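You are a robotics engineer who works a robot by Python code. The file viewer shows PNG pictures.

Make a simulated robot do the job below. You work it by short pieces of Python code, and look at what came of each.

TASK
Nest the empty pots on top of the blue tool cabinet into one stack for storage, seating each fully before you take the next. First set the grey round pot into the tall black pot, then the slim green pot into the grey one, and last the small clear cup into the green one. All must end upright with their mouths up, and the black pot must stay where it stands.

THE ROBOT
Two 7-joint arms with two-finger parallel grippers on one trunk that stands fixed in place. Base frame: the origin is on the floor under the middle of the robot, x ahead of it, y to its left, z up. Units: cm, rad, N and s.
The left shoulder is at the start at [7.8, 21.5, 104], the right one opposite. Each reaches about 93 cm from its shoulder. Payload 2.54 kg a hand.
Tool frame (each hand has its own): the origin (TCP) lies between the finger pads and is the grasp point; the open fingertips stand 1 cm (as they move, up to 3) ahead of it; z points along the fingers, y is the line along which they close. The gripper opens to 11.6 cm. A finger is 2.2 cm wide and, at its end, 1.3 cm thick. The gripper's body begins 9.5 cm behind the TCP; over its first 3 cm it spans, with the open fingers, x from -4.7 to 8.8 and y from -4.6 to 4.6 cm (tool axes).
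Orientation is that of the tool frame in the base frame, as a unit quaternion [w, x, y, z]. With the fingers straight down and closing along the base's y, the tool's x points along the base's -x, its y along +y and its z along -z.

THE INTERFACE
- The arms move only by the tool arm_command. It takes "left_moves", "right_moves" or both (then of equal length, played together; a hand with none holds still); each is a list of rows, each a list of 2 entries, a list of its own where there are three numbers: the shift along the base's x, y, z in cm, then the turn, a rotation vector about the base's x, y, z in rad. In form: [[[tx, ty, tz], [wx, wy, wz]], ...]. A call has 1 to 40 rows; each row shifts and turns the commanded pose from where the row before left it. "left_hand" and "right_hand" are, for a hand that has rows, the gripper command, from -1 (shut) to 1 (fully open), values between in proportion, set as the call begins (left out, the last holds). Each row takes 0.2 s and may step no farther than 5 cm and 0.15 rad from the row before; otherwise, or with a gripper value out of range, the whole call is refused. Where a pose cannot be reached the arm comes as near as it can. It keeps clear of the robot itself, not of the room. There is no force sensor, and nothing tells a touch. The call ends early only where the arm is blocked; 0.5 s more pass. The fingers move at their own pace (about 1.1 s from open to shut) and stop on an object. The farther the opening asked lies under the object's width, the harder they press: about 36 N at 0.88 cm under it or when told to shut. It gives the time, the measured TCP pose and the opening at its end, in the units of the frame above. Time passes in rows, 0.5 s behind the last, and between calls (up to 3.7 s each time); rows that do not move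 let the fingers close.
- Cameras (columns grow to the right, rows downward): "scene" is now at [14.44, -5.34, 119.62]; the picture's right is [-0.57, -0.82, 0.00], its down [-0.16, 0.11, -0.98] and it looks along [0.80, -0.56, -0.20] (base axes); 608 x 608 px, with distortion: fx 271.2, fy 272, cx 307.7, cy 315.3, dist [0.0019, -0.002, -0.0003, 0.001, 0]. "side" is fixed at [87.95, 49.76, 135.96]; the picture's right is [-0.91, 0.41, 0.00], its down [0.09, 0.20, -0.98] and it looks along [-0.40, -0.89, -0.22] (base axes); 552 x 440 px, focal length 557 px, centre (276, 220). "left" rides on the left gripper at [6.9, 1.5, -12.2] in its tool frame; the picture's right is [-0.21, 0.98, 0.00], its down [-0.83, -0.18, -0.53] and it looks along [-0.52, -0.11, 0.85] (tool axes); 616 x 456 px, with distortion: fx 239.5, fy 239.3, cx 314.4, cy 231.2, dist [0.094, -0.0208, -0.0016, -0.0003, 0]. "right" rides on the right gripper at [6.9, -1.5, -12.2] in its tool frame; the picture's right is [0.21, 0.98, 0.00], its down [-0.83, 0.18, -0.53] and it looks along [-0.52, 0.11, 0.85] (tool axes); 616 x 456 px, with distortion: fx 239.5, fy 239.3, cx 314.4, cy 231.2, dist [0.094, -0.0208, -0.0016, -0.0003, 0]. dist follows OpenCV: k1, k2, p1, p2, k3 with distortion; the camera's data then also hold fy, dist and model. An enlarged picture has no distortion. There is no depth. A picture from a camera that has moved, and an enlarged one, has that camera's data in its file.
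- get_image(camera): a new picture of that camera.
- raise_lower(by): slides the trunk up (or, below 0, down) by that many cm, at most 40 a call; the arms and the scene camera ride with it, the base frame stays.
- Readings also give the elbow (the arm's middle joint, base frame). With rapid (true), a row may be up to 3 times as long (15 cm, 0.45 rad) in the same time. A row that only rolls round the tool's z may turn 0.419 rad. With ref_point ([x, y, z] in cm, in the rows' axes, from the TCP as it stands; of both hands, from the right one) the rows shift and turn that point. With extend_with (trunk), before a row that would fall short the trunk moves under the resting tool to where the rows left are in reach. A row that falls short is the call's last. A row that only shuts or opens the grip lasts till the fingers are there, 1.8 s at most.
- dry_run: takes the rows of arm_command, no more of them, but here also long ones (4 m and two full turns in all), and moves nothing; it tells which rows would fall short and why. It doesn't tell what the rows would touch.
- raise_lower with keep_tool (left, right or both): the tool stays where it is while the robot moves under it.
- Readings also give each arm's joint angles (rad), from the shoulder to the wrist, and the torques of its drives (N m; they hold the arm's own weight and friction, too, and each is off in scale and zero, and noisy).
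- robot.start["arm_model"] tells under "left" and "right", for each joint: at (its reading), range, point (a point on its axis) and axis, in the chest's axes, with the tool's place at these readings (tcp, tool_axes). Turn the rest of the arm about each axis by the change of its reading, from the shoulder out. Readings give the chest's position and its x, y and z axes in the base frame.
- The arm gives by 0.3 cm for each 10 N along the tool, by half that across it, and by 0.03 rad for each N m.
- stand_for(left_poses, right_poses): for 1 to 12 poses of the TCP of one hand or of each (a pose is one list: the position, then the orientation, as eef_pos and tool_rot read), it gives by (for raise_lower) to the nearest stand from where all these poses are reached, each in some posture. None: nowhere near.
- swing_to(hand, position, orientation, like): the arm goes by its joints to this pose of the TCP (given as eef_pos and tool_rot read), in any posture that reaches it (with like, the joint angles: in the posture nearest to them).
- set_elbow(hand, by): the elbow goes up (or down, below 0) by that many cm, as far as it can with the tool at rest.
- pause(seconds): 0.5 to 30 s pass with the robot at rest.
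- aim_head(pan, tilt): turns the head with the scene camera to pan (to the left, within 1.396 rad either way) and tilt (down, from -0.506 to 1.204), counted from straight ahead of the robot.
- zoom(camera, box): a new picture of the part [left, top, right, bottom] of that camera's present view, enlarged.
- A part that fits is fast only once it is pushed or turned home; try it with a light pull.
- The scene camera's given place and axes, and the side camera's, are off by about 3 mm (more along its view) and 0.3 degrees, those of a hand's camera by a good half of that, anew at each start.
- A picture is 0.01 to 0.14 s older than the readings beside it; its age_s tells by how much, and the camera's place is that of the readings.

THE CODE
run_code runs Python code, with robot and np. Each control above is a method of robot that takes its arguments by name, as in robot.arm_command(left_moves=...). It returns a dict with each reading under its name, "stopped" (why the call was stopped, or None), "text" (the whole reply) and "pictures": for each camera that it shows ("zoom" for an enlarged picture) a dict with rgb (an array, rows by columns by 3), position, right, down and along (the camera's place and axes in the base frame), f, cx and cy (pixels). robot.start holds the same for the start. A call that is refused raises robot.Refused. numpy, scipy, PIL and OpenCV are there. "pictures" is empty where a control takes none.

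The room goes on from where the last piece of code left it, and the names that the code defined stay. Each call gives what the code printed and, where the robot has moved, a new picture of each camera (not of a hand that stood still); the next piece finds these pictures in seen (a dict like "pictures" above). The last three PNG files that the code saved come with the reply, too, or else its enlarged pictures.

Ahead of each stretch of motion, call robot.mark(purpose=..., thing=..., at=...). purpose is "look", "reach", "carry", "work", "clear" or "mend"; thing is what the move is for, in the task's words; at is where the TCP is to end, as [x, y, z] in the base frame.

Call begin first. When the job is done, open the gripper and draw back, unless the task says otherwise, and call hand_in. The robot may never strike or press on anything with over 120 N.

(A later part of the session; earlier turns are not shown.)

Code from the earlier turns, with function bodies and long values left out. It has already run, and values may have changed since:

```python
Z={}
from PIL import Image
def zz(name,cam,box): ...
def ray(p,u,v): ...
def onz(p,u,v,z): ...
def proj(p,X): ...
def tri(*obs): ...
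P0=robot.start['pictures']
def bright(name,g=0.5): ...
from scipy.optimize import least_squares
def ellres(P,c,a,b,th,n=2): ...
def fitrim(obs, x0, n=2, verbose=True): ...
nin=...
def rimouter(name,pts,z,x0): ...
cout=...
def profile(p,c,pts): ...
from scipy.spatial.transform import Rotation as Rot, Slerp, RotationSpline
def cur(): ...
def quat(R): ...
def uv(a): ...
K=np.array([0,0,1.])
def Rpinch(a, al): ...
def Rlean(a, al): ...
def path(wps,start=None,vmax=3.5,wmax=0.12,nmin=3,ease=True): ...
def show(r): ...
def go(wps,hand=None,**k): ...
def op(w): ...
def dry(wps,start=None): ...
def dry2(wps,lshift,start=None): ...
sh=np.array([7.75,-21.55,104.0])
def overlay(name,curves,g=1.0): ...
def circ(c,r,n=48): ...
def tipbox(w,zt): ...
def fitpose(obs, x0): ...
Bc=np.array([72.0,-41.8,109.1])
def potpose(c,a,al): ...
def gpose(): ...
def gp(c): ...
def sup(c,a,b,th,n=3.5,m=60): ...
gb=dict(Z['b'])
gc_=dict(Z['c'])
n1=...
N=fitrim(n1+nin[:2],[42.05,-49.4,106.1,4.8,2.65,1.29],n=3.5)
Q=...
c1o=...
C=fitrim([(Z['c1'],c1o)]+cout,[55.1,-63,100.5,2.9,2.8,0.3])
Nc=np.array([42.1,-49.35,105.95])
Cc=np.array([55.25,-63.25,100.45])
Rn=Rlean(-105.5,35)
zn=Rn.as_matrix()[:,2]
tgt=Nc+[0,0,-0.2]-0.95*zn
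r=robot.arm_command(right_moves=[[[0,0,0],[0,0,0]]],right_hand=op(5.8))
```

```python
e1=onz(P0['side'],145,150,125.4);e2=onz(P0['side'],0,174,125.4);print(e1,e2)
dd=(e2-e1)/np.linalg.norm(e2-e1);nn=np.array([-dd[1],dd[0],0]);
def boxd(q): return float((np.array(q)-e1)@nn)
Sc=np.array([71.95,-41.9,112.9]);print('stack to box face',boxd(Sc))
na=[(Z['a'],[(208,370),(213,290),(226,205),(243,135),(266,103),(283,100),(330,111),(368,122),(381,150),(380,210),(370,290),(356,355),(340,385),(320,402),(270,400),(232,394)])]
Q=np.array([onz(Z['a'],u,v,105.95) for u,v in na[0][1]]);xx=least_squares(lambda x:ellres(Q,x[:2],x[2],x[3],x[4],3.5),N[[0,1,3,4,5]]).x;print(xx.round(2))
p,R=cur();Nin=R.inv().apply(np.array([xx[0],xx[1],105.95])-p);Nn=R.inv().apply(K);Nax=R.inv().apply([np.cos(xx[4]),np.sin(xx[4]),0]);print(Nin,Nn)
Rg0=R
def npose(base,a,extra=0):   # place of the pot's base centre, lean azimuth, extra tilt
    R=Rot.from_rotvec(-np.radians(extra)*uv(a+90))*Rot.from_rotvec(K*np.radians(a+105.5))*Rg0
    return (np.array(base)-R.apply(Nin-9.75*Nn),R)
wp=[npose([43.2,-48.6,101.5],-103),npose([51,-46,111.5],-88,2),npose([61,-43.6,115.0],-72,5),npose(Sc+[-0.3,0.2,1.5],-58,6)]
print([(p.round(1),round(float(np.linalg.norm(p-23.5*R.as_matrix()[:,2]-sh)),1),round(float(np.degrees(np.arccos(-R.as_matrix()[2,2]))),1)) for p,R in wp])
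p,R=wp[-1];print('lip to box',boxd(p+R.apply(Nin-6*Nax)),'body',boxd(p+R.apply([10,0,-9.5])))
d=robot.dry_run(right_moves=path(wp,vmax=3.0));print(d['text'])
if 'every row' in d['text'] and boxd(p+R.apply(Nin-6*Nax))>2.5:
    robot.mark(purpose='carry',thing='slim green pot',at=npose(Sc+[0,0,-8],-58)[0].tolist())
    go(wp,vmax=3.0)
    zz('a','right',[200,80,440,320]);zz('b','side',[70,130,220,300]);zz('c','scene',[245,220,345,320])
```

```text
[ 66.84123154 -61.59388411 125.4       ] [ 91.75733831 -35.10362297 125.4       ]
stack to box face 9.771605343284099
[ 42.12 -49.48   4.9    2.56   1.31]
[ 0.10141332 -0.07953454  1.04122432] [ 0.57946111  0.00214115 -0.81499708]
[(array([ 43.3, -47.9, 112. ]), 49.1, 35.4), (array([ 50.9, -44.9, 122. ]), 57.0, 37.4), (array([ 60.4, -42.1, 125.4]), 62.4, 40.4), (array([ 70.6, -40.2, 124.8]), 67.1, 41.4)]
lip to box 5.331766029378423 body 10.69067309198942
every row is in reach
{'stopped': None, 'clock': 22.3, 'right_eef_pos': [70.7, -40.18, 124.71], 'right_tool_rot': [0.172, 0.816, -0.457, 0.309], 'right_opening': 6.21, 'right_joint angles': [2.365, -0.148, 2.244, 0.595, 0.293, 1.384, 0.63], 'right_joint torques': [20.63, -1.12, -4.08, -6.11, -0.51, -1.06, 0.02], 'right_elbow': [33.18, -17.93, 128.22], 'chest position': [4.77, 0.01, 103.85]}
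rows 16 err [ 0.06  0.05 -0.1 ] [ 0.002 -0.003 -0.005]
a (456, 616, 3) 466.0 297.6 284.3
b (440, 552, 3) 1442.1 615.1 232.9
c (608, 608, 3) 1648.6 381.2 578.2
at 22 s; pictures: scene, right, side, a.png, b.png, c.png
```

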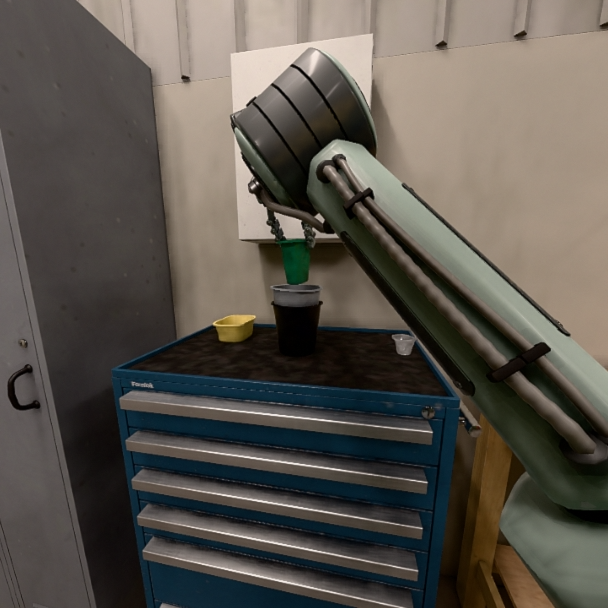

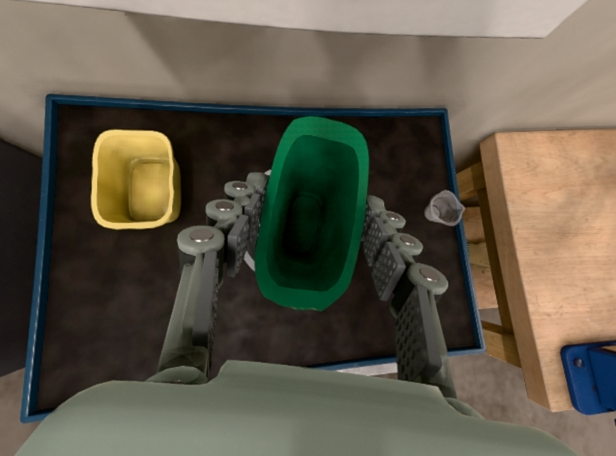

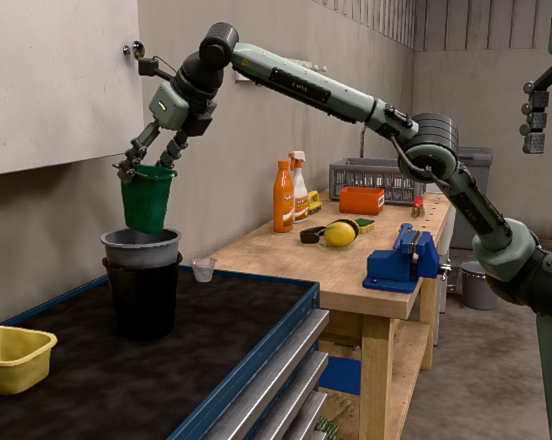

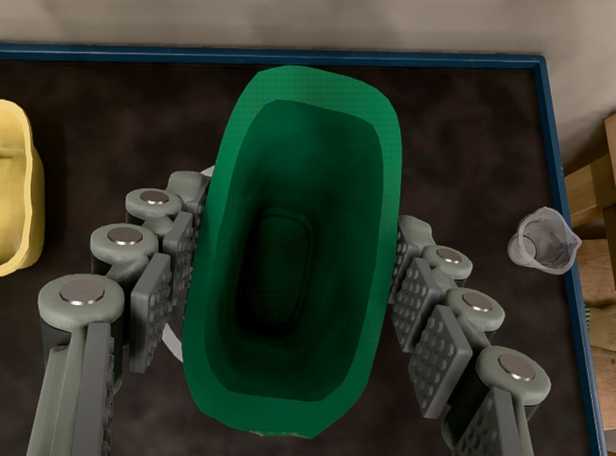

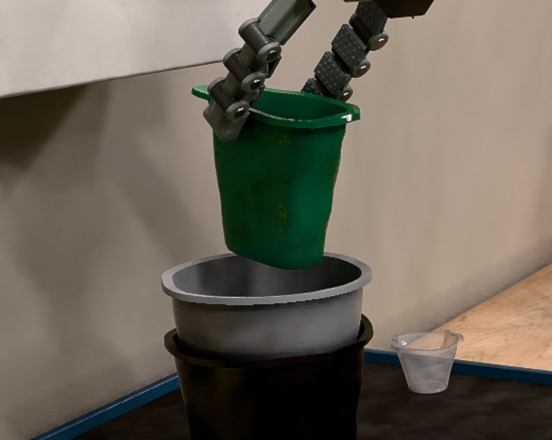

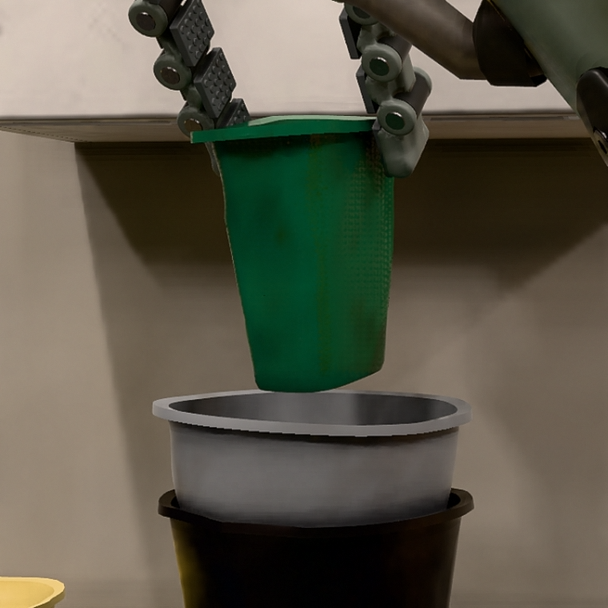

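```python
def nframe():
    p,R=cur();c=p+R.apply(Nin);n=R.apply(Nn);ax=R.apply(Nax);return c,np.stack([ax,np.cross(n,ax),n],1)
c,M=nframe();print(c,M[:,2],c-9.75*M[:,2])
zz('b','side',[90,150,200,260]);zz('c','scene',[260,235,335,310])
for k in 'bc': overlay(k,[(circ(Sc,6.6),(255,0,0)),(c+sup([0,0,0],5.92,3.31,0)@M.T,(255,255,0)),(c+sup([0,0,-9.6],3.4,1.9,0)@M.T,(255,255,0))],0.7)
```

```text
[ 71.16893273 -40.78975262 123.99651396] [-0.05807403  0.08726815  0.99449066] [ 71.73515449 -41.64061709 114.30023   ]
b (440, 552, 3) 2228.7 800.0 280.0
c (608, 608, 3) 2198.2 386.8 649.9
at 22 s; pictures: b.png, c.png
```

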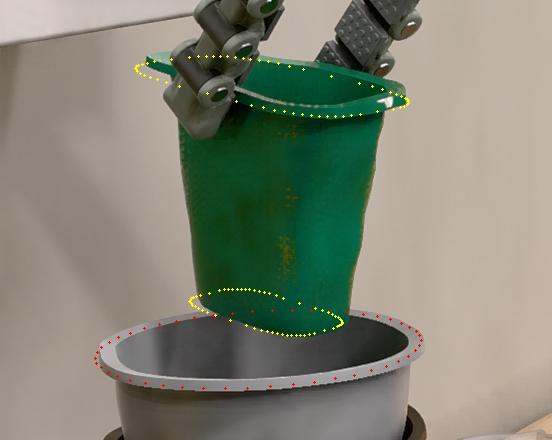

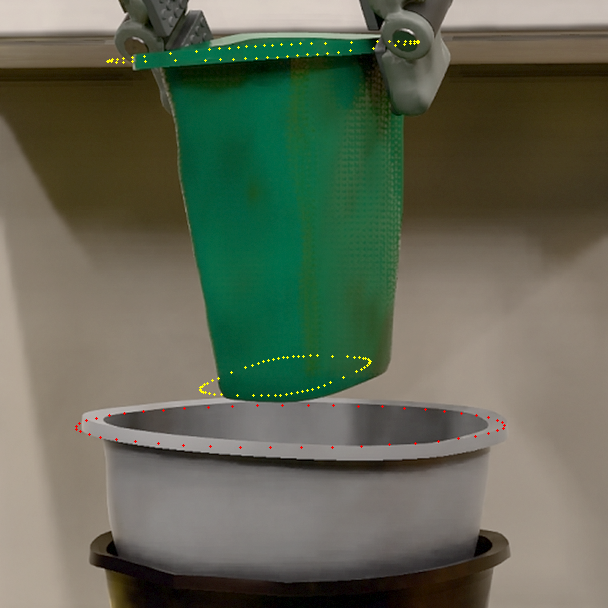

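```python
bx=np.array([72.2,-41.7,0])
go([npose(bx+[-0.1,0.05,110.3],-58,2),npose(bx+[0,0,105.7],-58,0)],vmax=1.9)
c,M=nframe();print(c,M[:,2],c-9.75*M[:,2])
zz('a','right',[200,80,440,320]);zz('b','side',[85,185,205,305]);zz('c','scene',[255,255,340,340])
```

```text
{'stopped': None, 'clock': 24.0, 'right_eef_pos': [71.64, -41.12, 116.17], 'right_tool_rot': [0.15, 0.833, -0.462, 0.264], 'right_opening': 6.21, 'right_joint angles': [2.306, -0.182, 2.22, 0.773, 0.414, 1.278, 0.579], 'right_joint torques': [20.54, -0.28, -4.89, -6.61, -0.36, -0.82, 0.07], 'right_elbow': [34.41, -16.62, 126.15], 'chest position': [4.92, -0.04, 104.02]}
rows 7 err [-0.13  0.04 -0.07] [-0.001  0.004  0.   ]
[ 72.06529552 -41.66250897 115.37907256] [0.00373842 0.00123245 0.99999225] [ 72.02884592 -41.67452539 105.62914809]
a (456, 616, 3) 466.0 297.6 284.3
b (440, 552, 3) 2042.9 756.3 128.3
c (608, 608, 3) 1941.0 377.1 430.8
at 24 s; pictures: scene, right, side, a.png, b.png, c.png
```

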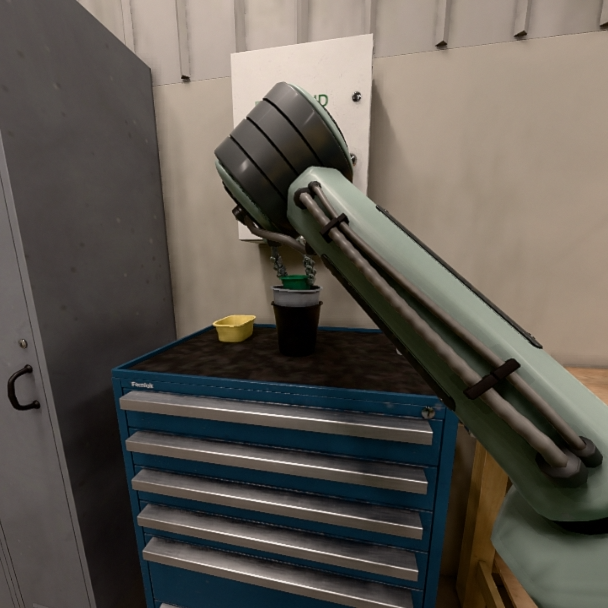

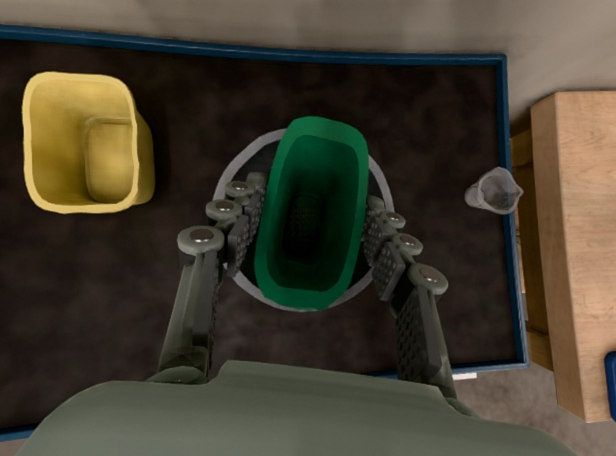

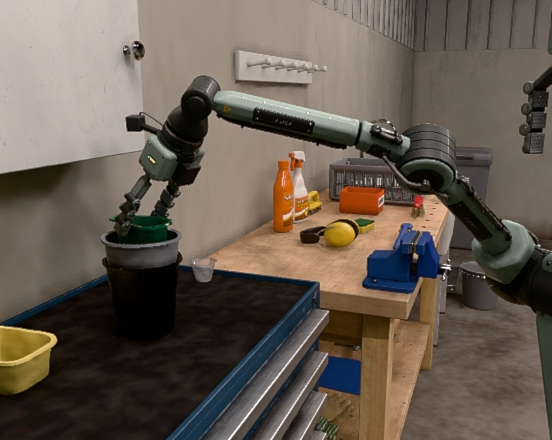

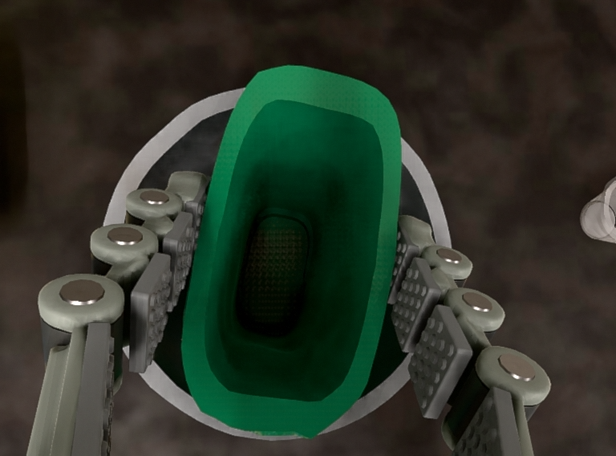

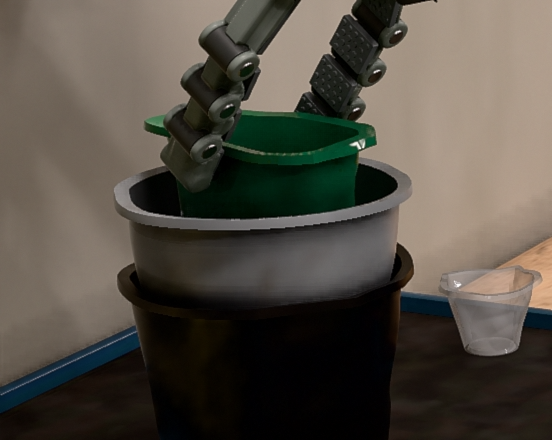

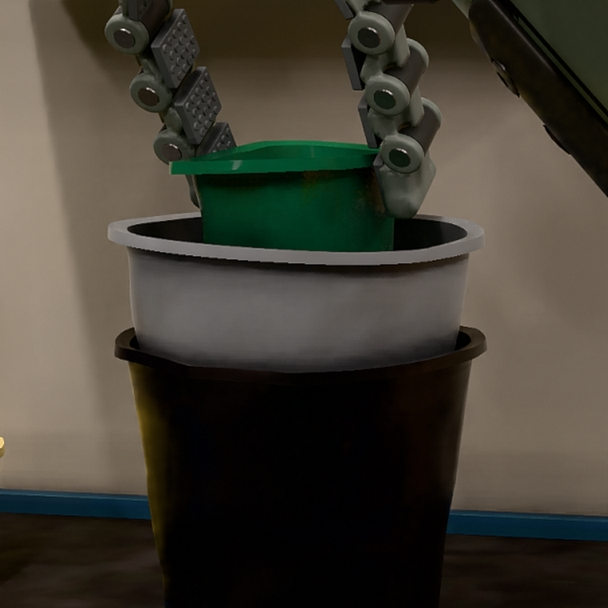

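```python
go([npose(bx+[-0.1,0.0,104.3],-58,0)],vmax=1.0,ease=False,nmin=2)
c,M=nframe();print(c,M[:,2],c-9.75*M[:,2])
zz('a','right',[200,80,440,320]);zz('b','side',[85,185,205,305]);zz('c','scene',[255,255,340,340])
```

```text
{'stopped': None, 'clock': 24.7, 'right_eef_pos': [71.65, -41.22, 115.19], 'right_tool_rot': [0.146, 0.833, -0.463, 0.265], 'right_opening': 6.21, 'right_joint angles': [2.307, -0.197, 2.225, 0.824, 0.428, 1.237, 0.574], 'right_joint torques': [18.45, -0.77, -4.61, -5.35, -0.06, -0.63, -0.01], 'right_elbow': [34.23, -16.17, 126.11], 'chest position': [4.87, -0.02, 104.03]}
rows 2 err [-0.02 -0.06  0.35] [ 0.005 -0.002  0.001]
[ 72.08018091 -41.75722751 114.39811018] [-0.00192405 -0.00503696  0.99998546] [ 72.0989404  -41.70811712 104.64825192]
a (456, 616, 3) 466.0 297.6 284.3
b (440, 552, 3) 2042.9 756.3 128.3
c (608, 608, 3) 1941.0 377.1 430.8
at 25 s; pictures: scene, right, side, a.png, b.png, c.png
```

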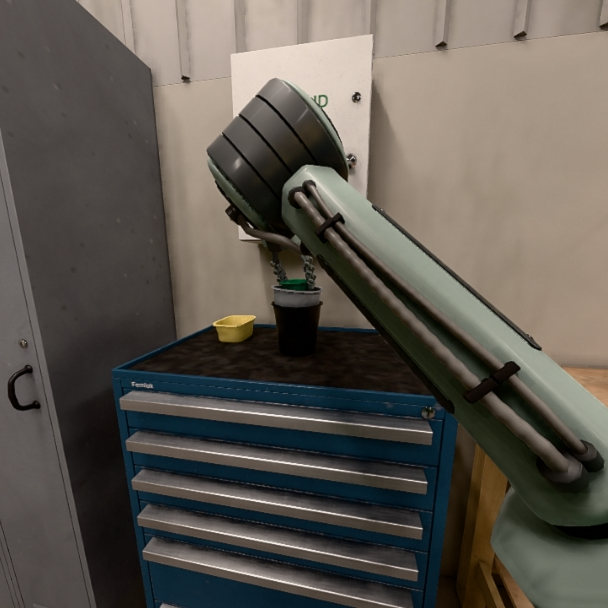

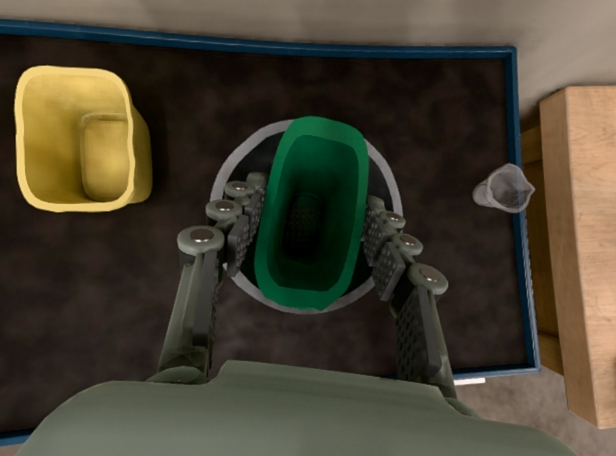

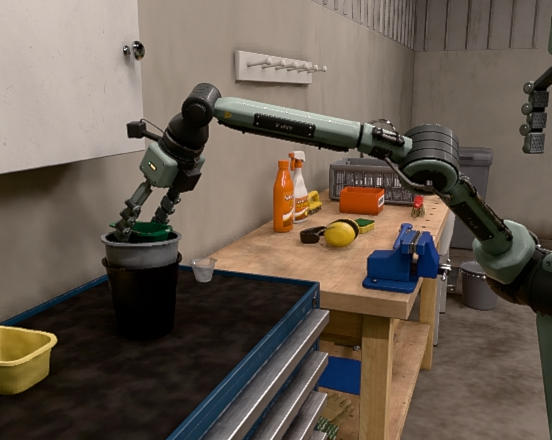

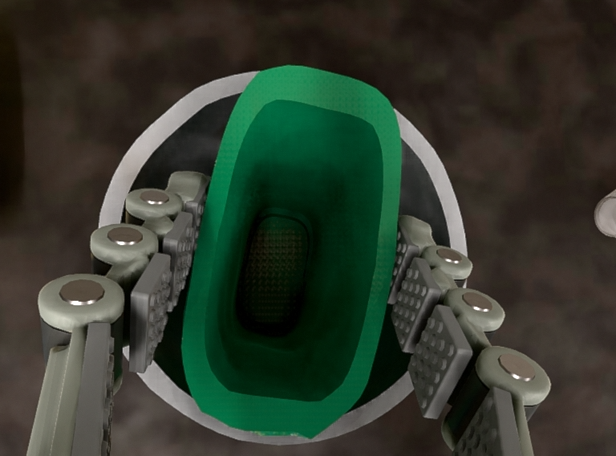

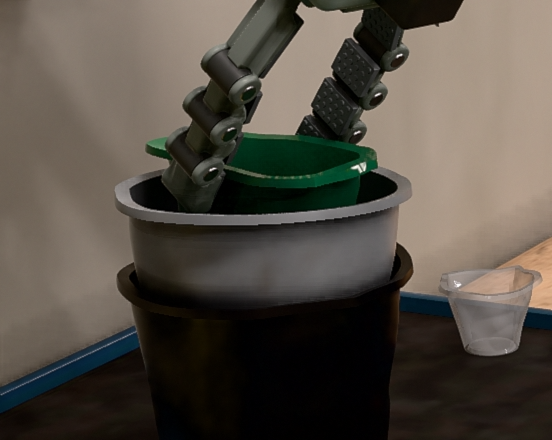

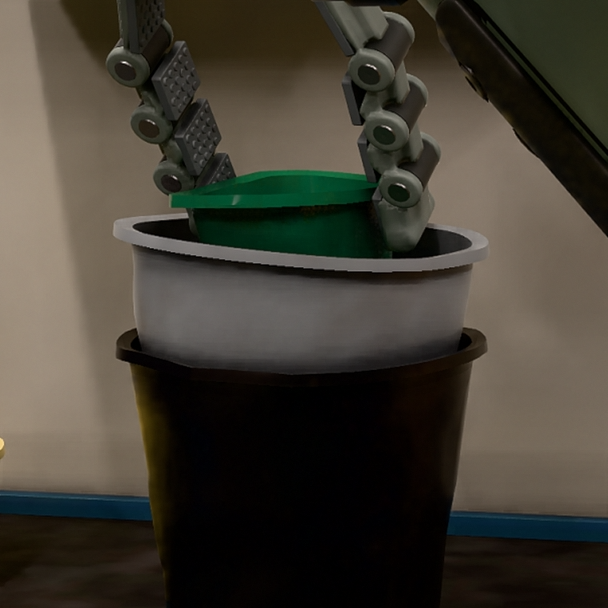

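```python
gb=Z['b'];gc_=Z['c'];ga_=Z['a']
ob=(gb,[(130,189),(145,177),(160,172),(385,175),(399,184),(385,196),(350,206),(290,213),(230,213),(170,207),(140,198)],5.98,0,1)
oc=(gc_,[(132,225),(160,220),(185,217),(440,229),(470,240),(450,251),(400,257),(330,255),(260,249),(200,242),(150,233)],5.98,0,1)
oa=(ga_,[(121,210),(132,172),(160,132),(200,104),(230,94),(408,150),(435,190),(449,235),(390,381),(150,352),(180,385)],5.98,0,1)
x0=[71.9,-42,112.9,0,0]
for o in ([ob,oc],[oa,ob,oc]): x=fitpose(o,x0)
Q=np.array([onz(ga_,u,v,112.9) for u,v in oa[1]]);print(least_squares(lambda x:np.hypot(*(Q[:,:2]-x[:2]).T)-x[2],[72,-42,6]).x.round(2))
for k in 'bc': overlay(k,[(circ(Sc,6.6),(255,0,0)),(circ(Bc,6.55),(255,0,0)),(c+sup([0,0,0],5.92,3.31,0)@M.T,(255,255,0))],0.7)
```

```text
[ 71.68 -42.26 112.95] [ 2.2 -2.5] rms 0.058
[ 71.99 -41.85 113.  ] [ 2.9 -2.7] rms 0.142
[ 72.25 -41.71   5.93]
at 25 s; pictures: b.png, c.png
```

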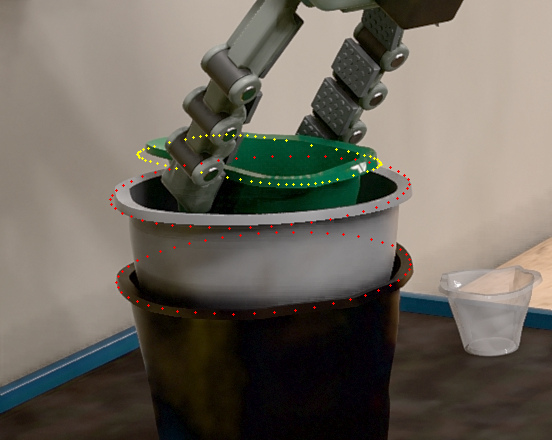

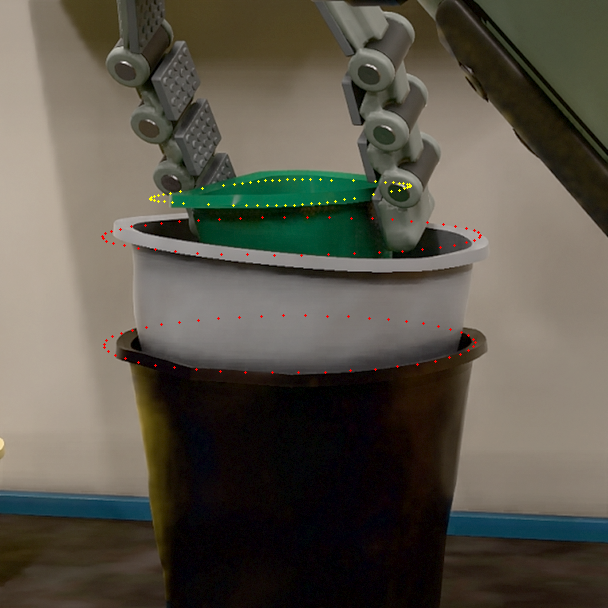

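```python
robot.mark(purpose='work',thing='slim green pot',at=(cur()[0]+[-0.27,-0.24,-0.1]).tolist())
r=robot.arm_command(right_moves=[[[-0.15,-0.13,-0.1],[0,0,0]],[[-0.12,-0.11,-0.15],[0,0,0]]]);show(r)
c,M=nframe();print(c,M[:,2],c-9.75*M[:,2])
zz('a','right',[200,80,440,320]);zz('b','side',[85,185,205,305]);zz('c','scene',[255,255,340,340])
```

```text
{'stopped': None, 'clock': 25.4, 'right_eef_pos': [71.5, -41.29, 115.04], 'right_tool_rot': [0.144, 0.833, -0.463, 0.267], 'right_opening': 6.3, 'right_joint angles': [2.314, -0.202, 2.225, 0.848, 0.431, 1.223, 0.565], 'right_joint torques': [17.57, 0.04, -3.98, -4.12, -0.23, -0.26, -0.03], 'right_elbow': [34.17, -16.12, 126.68], 'chest position': [4.87, -0.0, 104.03]}
[ 71.93516378 -41.82534534 114.2495594 ] [-0.0070982  -0.00652428  0.99995352] [ 72.00437121 -41.76173362 104.50001254]
a (456, 616, 3) 466.0 297.6 284.3
b (440, 552, 3) 2042.9 756.3 128.3
c (608, 608, 3) 1941.0 377.1 430.8
at 25 s; pictures: scene, side, a.png, b.png, c.png
```

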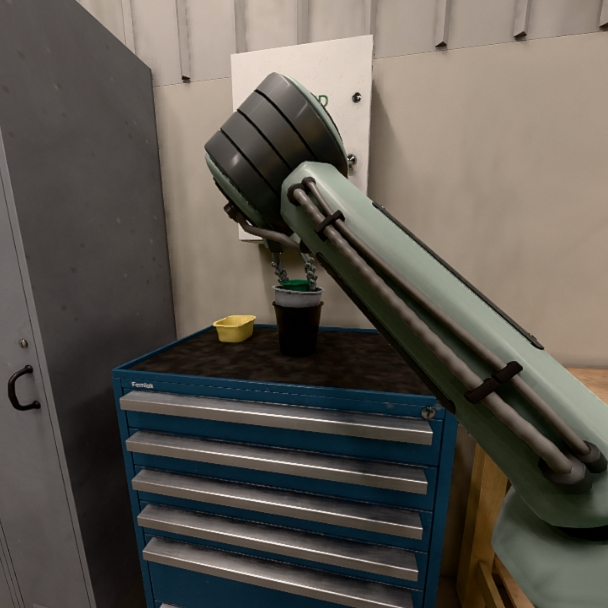

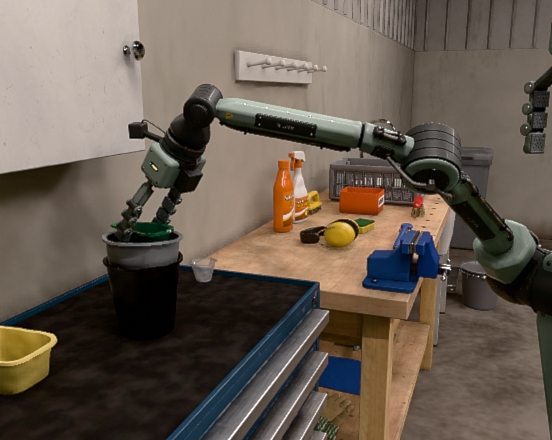

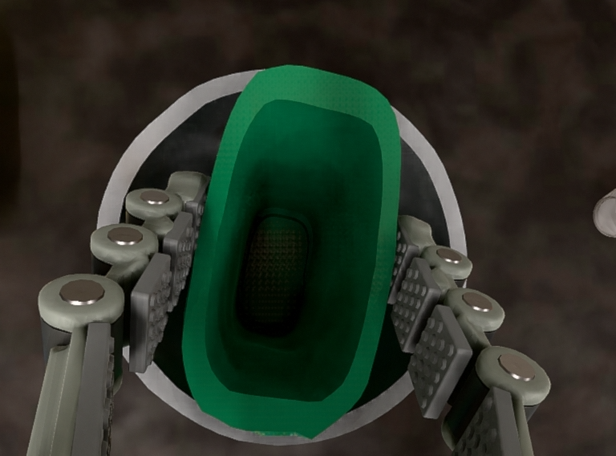

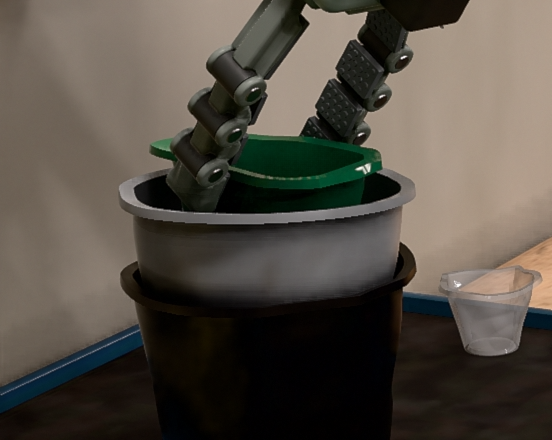

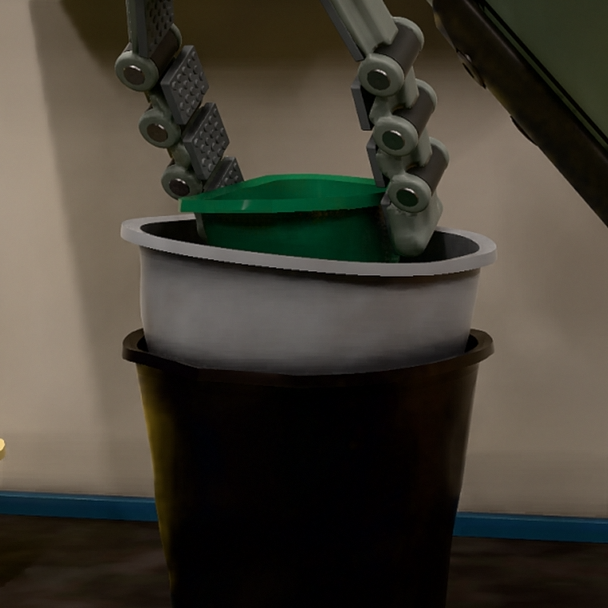

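```python
p,R=cur()
robot.mark(purpose='clear',thing='slim green pot',at=(p+[-2.5,2,5]).tolist())
r=robot.arm_command(right_moves=[[[0.05,0.05,0.4],[0,0,0]],[[0,0,0],[0,0,0]]],right_hand=op(7.5));show(r)
zz('a','right',[200,80,440,320]);zz('b','side',[85,205,215,345]);zz('c','scene',[250,265,345,360])
```

```text
{'stopped': None, 'clock': 26.4, 'right_eef_pos': [71.57, -41.48, 115.21], 'right_tool_rot': [0.144, 0.833, -0.463, 0.267], 'right_opening': 7.52, 'right_joint angles': [2.313, -0.201, 2.224, 0.84, 0.431, 1.227, 0.567], 'right_joint torques': [20.87, -0.88, -5.37, -6.12, -0.33, -0.97, 0.0], 'right_elbow': [34.16, -16.05, 126.28], 'chest position': [4.91, -0.03, 104.02]}
a (456, 616, 3) 466.0 297.6 284.3
b (440, 552, 3) 1751.1 672.0 47.1
c (608, 608, 3) 1734.8 369.3 321.7
at 26 s; pictures: scene, right, side, a.png, b.png, c.png
```

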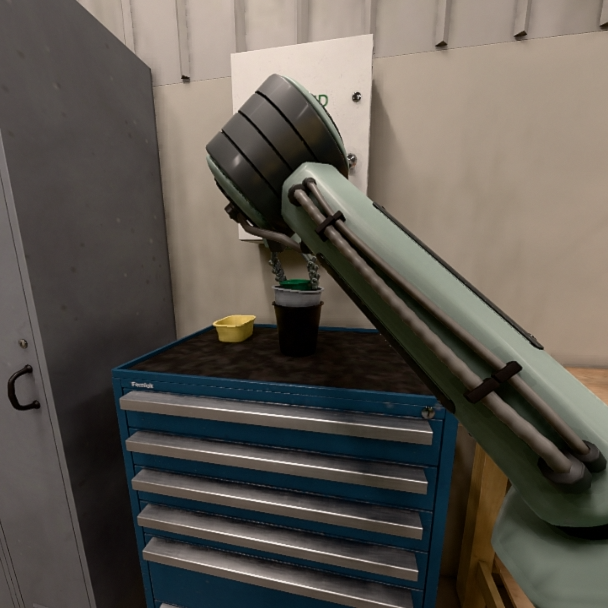

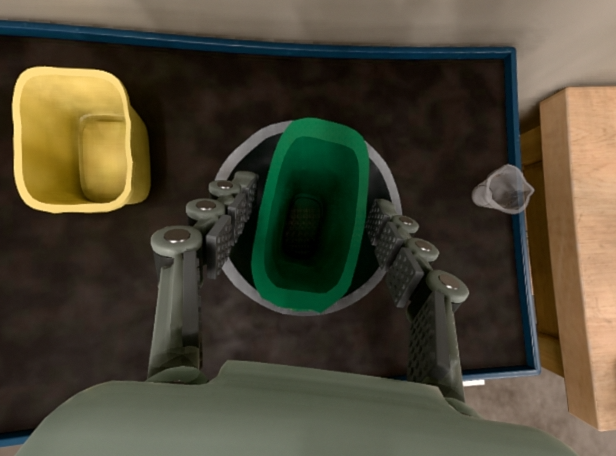

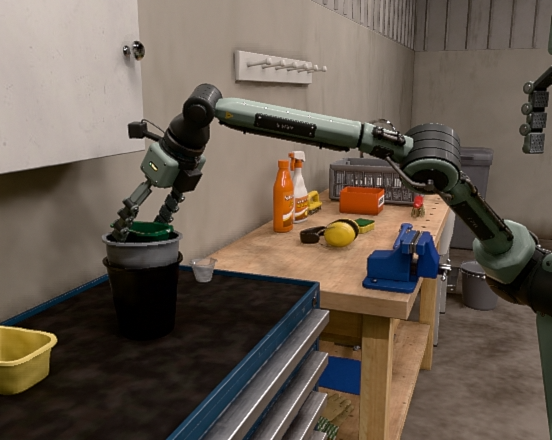

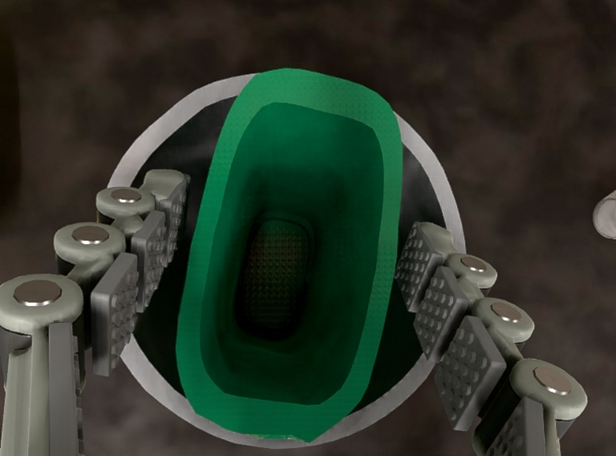

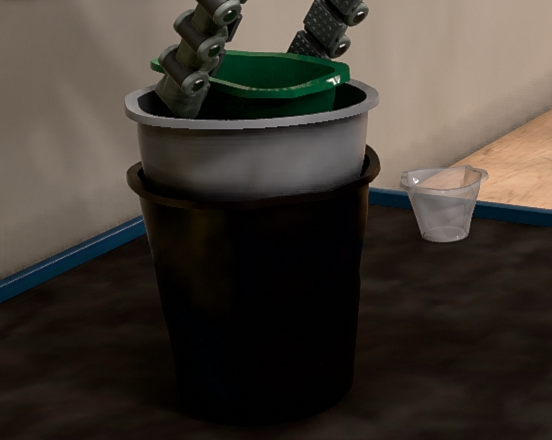

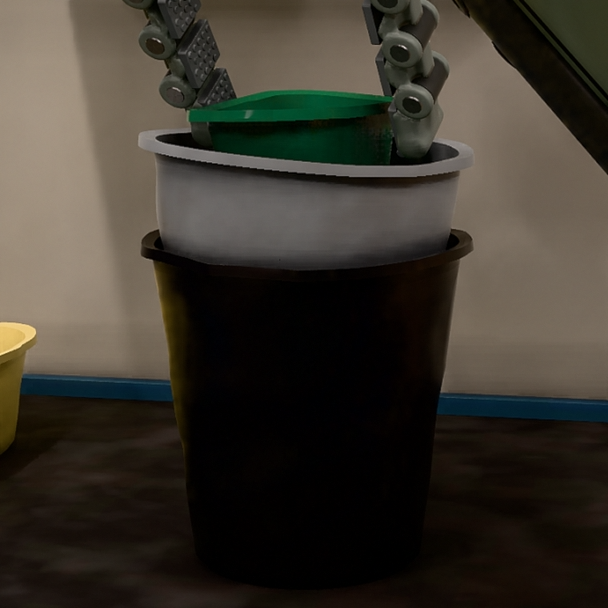

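```python
p,R=cur()
Rc=Rlean(-18,35);zc=Rc.as_matrix()[:,2]
hov=Cc+[0,0,-0.2]-7.2*zc+[0,0,0.8]
sl=Slerp([0,1],Rot.concatenate([R,Rc]))
w1=(p+[-1.0,1.2,4.6],R)
wp=[(np.array([64,-43.5,120.0]),sl(0.2)),(np.array([55,-54,115.5]),sl(0.65)),(hov,Rc)]
d=robot.dry_run(right_moves=path([w1]+wp));print(d['text'],hov)
go([w1],vmax=2.4,ease=False,nmin=2)
robot.mark(purpose='reach',thing='small clear cup',at=hov.tolist())
go(wp,hand=op(8.6),vmax=3.2)
zz('b','side',[85,205,215,345]);zz('c','scene',[250,265,345,360]);zz('c2','right',[255,130,375,230])
overlay('c2',[(circ(Cc,2.85),(255,0,0)),(circ(Cc-[0,0,4.25],1.6),(255,255,0))],0.8)
```

```text
every row is in reach [ 51.32237403 -61.97383696 106.94789472]
{'stopped': None, 'clock': 27.5, 'right_eef_pos': [70.6, -40.26, 119.78], 'right_tool_rot': [0.144, 0.833, -0.462, 0.267], 'right_opening': 7.52, 'right_joint angles': [2.34, -0.182, 2.196, 0.726, 0.429, 1.351, 0.572], 'right_joint torques': [19.68, -0.28, -4.71, -6.3, -0.43, -0.8, 0.05], 'right_elbow': [33.44, -16.72, 127.59], 'chest position': [4.91, -0.03, 104.02]}
rows 3 err [ 0.03  0.02 -0.03] [-0.001  0.     0.002]
{'stopped': None, 'clock': 30.5, 'right_eef_pos': [51.22, -61.97, 106.93], 'right_tool_rot': [0.048, 0.942, -0.151, 0.296], 'right_opening': 8.66, 'right_joint angles': [2.688, 0.14, 2.091, 1.536, 0.895, 0.902, -1.079], 'right_joint torques': [12.49, -8.75, -3.15, -7.73, 0.78, -0.51, 0.07], 'right_elbow': [23.79, -28.24, 134.36], 'chest position': [4.81, 0.01, 103.99]}
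rows 13 err [-0.1   0.   -0.02] [-0.     0.002 -0.004]
b (440, 552, 3) 1751.1 672.0 47.1
c (608, 608, 3) 1734.8 369.3 321.7
c2 (456, 616, 3) 1109.5 305.1 460.8
at 30 s; pictures: scene, right, side, b.png, c.png, c2.png
```

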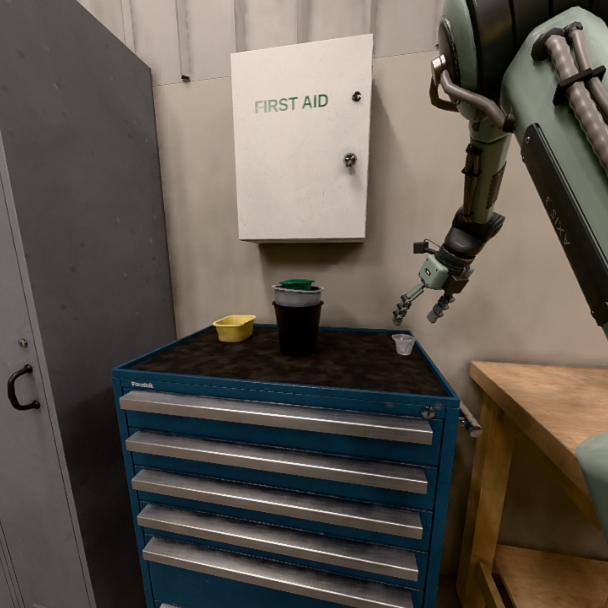

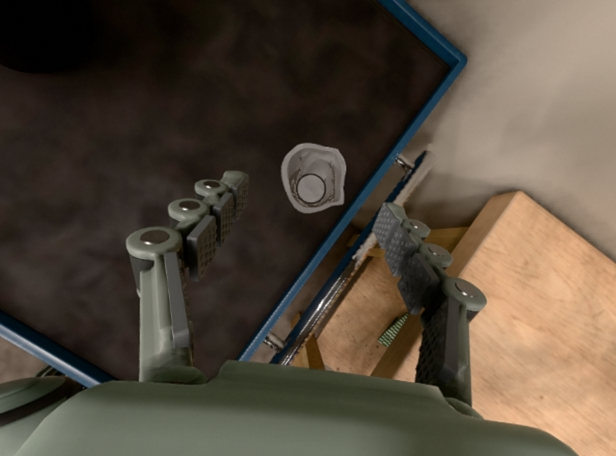

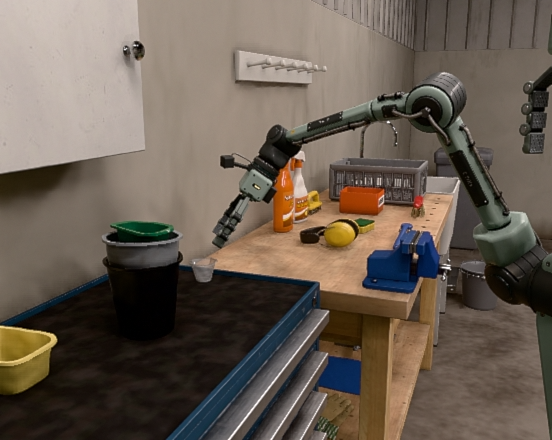

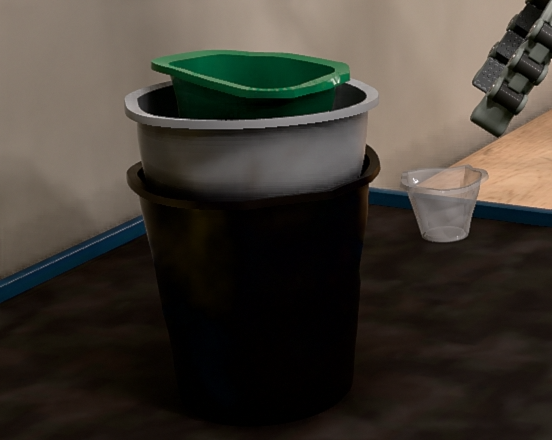

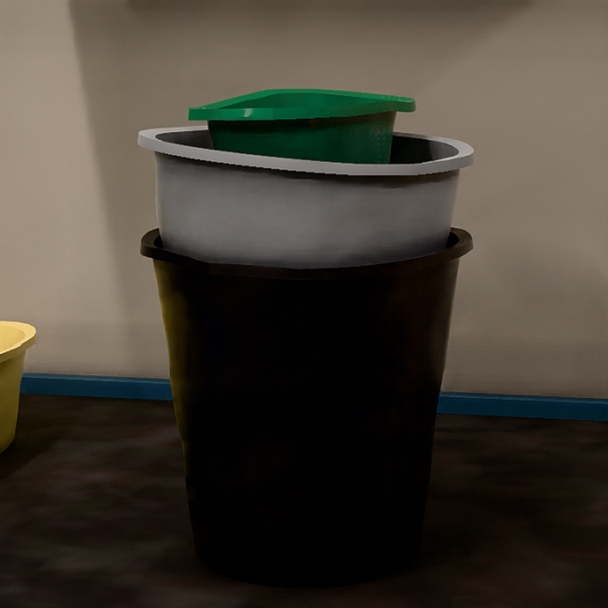

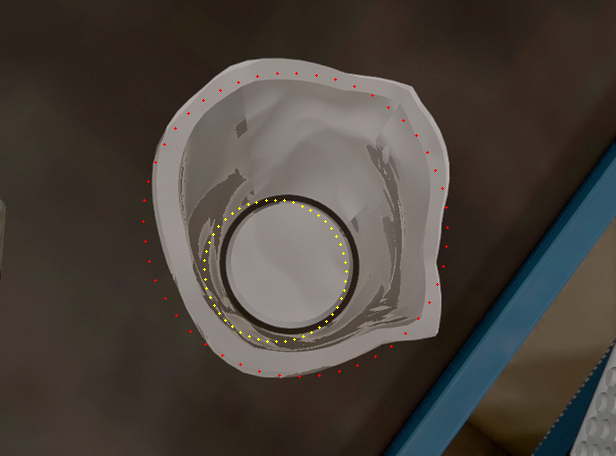

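```python
print('spout',tri((Z['c2'],439,336),(Z['c1'],429,96),(Z['cl'],103,204)))
print('bump',tri((Z['c2'],412,87),(Z['c1'],172,86),(Z['cl'],250,362)))
print('base',tri((Z['c2'],290,264),(Z['c1'],390,329),(Z['cl'],411,137)))
o2=[(152,180),(156,148),(175,112),(205,85),(235,64),(275,58),(310,61),(345,72),(380,78),(412,87),(432,117),(447,150),(449,185),(442,230),(437,262),(440,300),(439,336),(395,341),(365,352),(330,368),(295,376),(255,375),(220,361),(195,333),(175,290),(158,235)]
O=np.array([onz(Z['c2'],u,v,100.45) for u,v in o2])[:,:2]
from scipy.interpolate import interp1d
Oc=np.vstack([O,O[:1]]);Od=np.vstack([np.linspace(Oc[i],Oc[i+1],8,endpoint=False) for i in range(len(O))])
cen=Od.mean(0);print(cen,(Od.max(0)+Od.min(0))/2)
for a in range(-125,-64,5):
    y=uv(a)[:2];x=uv(a+90)[:2];X=(Od-cen)@x;Y=(Od-cen)@y
    m=np.abs(X)<1.25;i=np.argmax(np.where(m,Y,-9));j=np.argmin(np.where(m,Y,9))
    print(a,'w',(Y[i]-Y[j]).round(2),'full',(Y.max()-Y.min()).round(2),'contacts',X[i].round(2),X[j].round(2))
import PIL.ImageDraw as D
im=Image.new('RGB',(500,500),'white');dr=D.Draw(im)
f=lambda q:(250-(q[1]-cen[1])*60,250-(q[0]-cen[0])*60)
dr.line([f(q) for q in Oc],fill='black',width=2)
for a,col in [(-108,'red'),(-98,'blue')]: dr.line([f(cen-4*uv(a)[:2]),f(cen+4*uv(a)[:2])],fill=col)
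im.save('o.png')
zz('c3','side',[180,225,240,290])
```

```text
spout (array([ 52.89, -65.78, 100.  ]), [0.05, 0.08, 0.05])
bump (array([ 57.68, -65.95, 100.03]), [0.08, 0.07, 0.12])
base (array([ 55.38, -63.7 ,  95.74]), [0.08, 0.06, 0.13])
[ 55.41386673 -63.57111054] [ 55.41497472 -63.46918495]
-125 w 6.26 full 6.26 contacts -0.93 0.44
-120 w 6.18 full 6.18 contacts -1.2 -0.06
-115 w 5.99 full 6.06 contacts -1.21 0.22
-110 w 5.8 full 5.89 contacts -1.21 0.49
-105 w 5.59 full 5.67 contacts -1.18 0.75
-100 w 5.57 full 5.57 contacts 0.71 0.42
-95 w 5.58 full 5.58 contacts 0.49 0.68
-90 w 5.63 full 5.63 contacts 0.92 -0.08
-85 w 5.69 full 5.69 contacts 0.68 0.17
-80 w 5.73 full 5.73 contacts 0.44 -0.63
-75 w 5.8 full 5.8 contacts 0.19 -0.38
-70 w 5.91 full 5.91 contacts 0.62 -0.98
-65 w 6.03 full 6.03 contacts 0.37 -0.72
c3 (440, 552, 3) 3771.6 722.8 -33.8
at 30 s; pictures: o.png, c3.png
```

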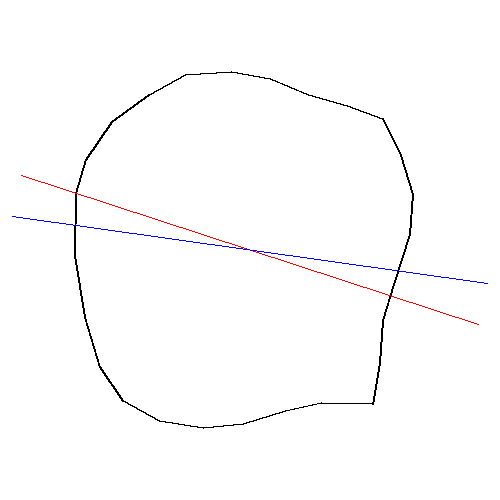

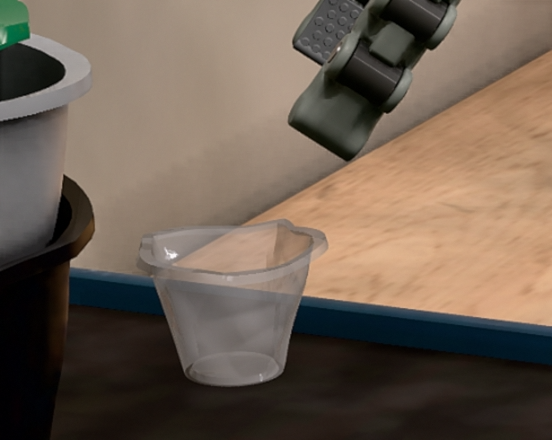

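```python
p,R=cur()
def fing(w,zt):
    p,R=cur();pts=[]
    for s in(-1,1):
        for y in (w/2,w/2+1.3):
            pts+=[[x,s*y,zt] for x in np.linspace(-1.1,1.1,6)]
            pts+=[[x,s*y,z] for x in(-1.1,1.1) for z in np.linspace(zt-2.4,zt,6)]
    return p+R.apply(pts)
O3=np.array([onz(Z['c2'],u,v,100.25) for u,v in o2])
zz('c3','side',[183,225,243,290]);overlay('c3',[(fing(8.66,2.2),(255,255,0)),(O3,(255,0,0))],0.8)
zz('c4','scene',[380,292,450,362]);overlay('c4',[(fing(8.66,2.2),(255,255,0)),(O3,(255,0,0))],0.8)
zz('c5','right',[190,120,440,290]);overlay('c5',[(fing(8.66,2.2),(255,255,0)),(O3,(255,0,0))],0.8)
```

```text
c3 (440, 552, 3) 3771.6 702.5 -33.8
c4 (608, 608, 3) 2362.6 -629.4 202.3
c5 (456, 616, 3) 604.5 306.4 291.3
at 30 s; pictures: c3.png, c4.png, c5.png
```

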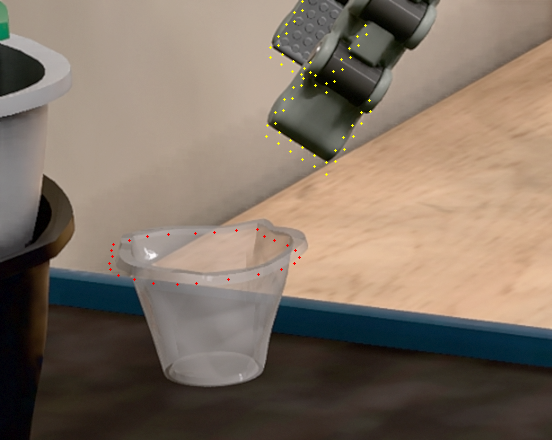

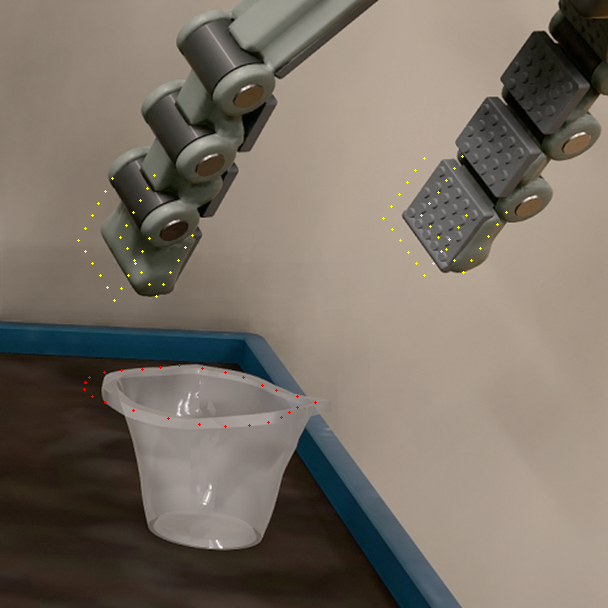

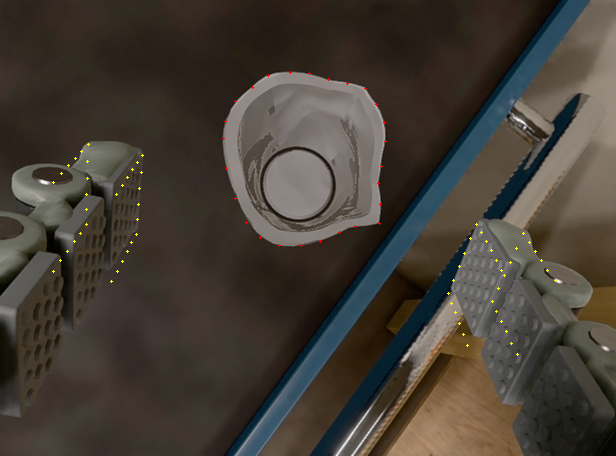

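```python
Rc=Rlean(-7,32)
O2=O3[:,:2];cen=np.array([55.45,-63.57]);Y=(O2-cen)@uv(-97)[:2];mid=cen+uv(-97)[:2]*(Y.max()+Y.min())/2;print(mid,Y.max()-Y.min(),O2.mean(0))
Plow=np.array([*mid,98.9])+0.25*uv(-7)
tgt=Plow-Rc.apply([-1.1,0,2.8]);print(tgt)
robot.mark(purpose='reach',thing='small clear cup',at=tgt.tolist())
go([(tgt,Rc)],vmax=2.0,hand=op(8.0))
r=robot.arm_command(right_moves=[[[0,0,0],[0,0,0]]],right_hand=op(4.85));show(r)
zz('c3','side',[175,230,240,290]);zz('c4','scene',[375,305,440,370]);zz('c5','right',[230,120,410,270])
```

```text
[ 55.46910148 -63.41443096] 5.634977321763833 [ 55.46186542 -63.60473325]
[ 55.17042346 -63.37775791 101.85744586]
{'stopped': None, 'clock': 32.0, 'right_eef_pos': [55.15, -63.36, 101.97], 'right_tool_rot': [0.017, 0.96, -0.057, 0.275], 'right_opening': 8.05, 'right_joint angles': [2.576, 0.302, 2.185, 1.351, 0.864, 0.962, -1.201], 'right_joint torques': [14.18, -9.38, -2.32, -7.66, 0.94, -0.46, 0.02], 'right_elbow': [26.54, -33.48, 131.16], 'chest position': [4.82, -0.0, 103.99]}
rows 6 err [-0.02  0.02  0.11] [-0.001  0.001  0.003]
{'stopped': None, 'clock': 33.0, 'right_eef_pos': [55.15, -63.33, 102.02], 'right_tool_rot': [0.017, 0.96, -0.057, 0.275], 'right_opening': 5.24, 'right_joint angles': [2.576, 0.302, 2.185, 1.351, 0.864, 0.962, -1.199], 'right_joint torques': [13.82, -8.96, -2.43, -7.48, 0.74, -0.32, 0.02], 'right_elbow': [26.54, -33.48, 131.16], 'chest position': [4.81, 0.02, 104.0]}
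c3 (440, 552, 3) 4085.9 778.3 -73.3
c4 (608, 608, 3) 2543.6 -631.0 96.6
c5 (456, 616, 3) 738.3 291.1 336.1
at 33 s; pictures: scene, right, side, c3.png, c4.png, c5.png
```

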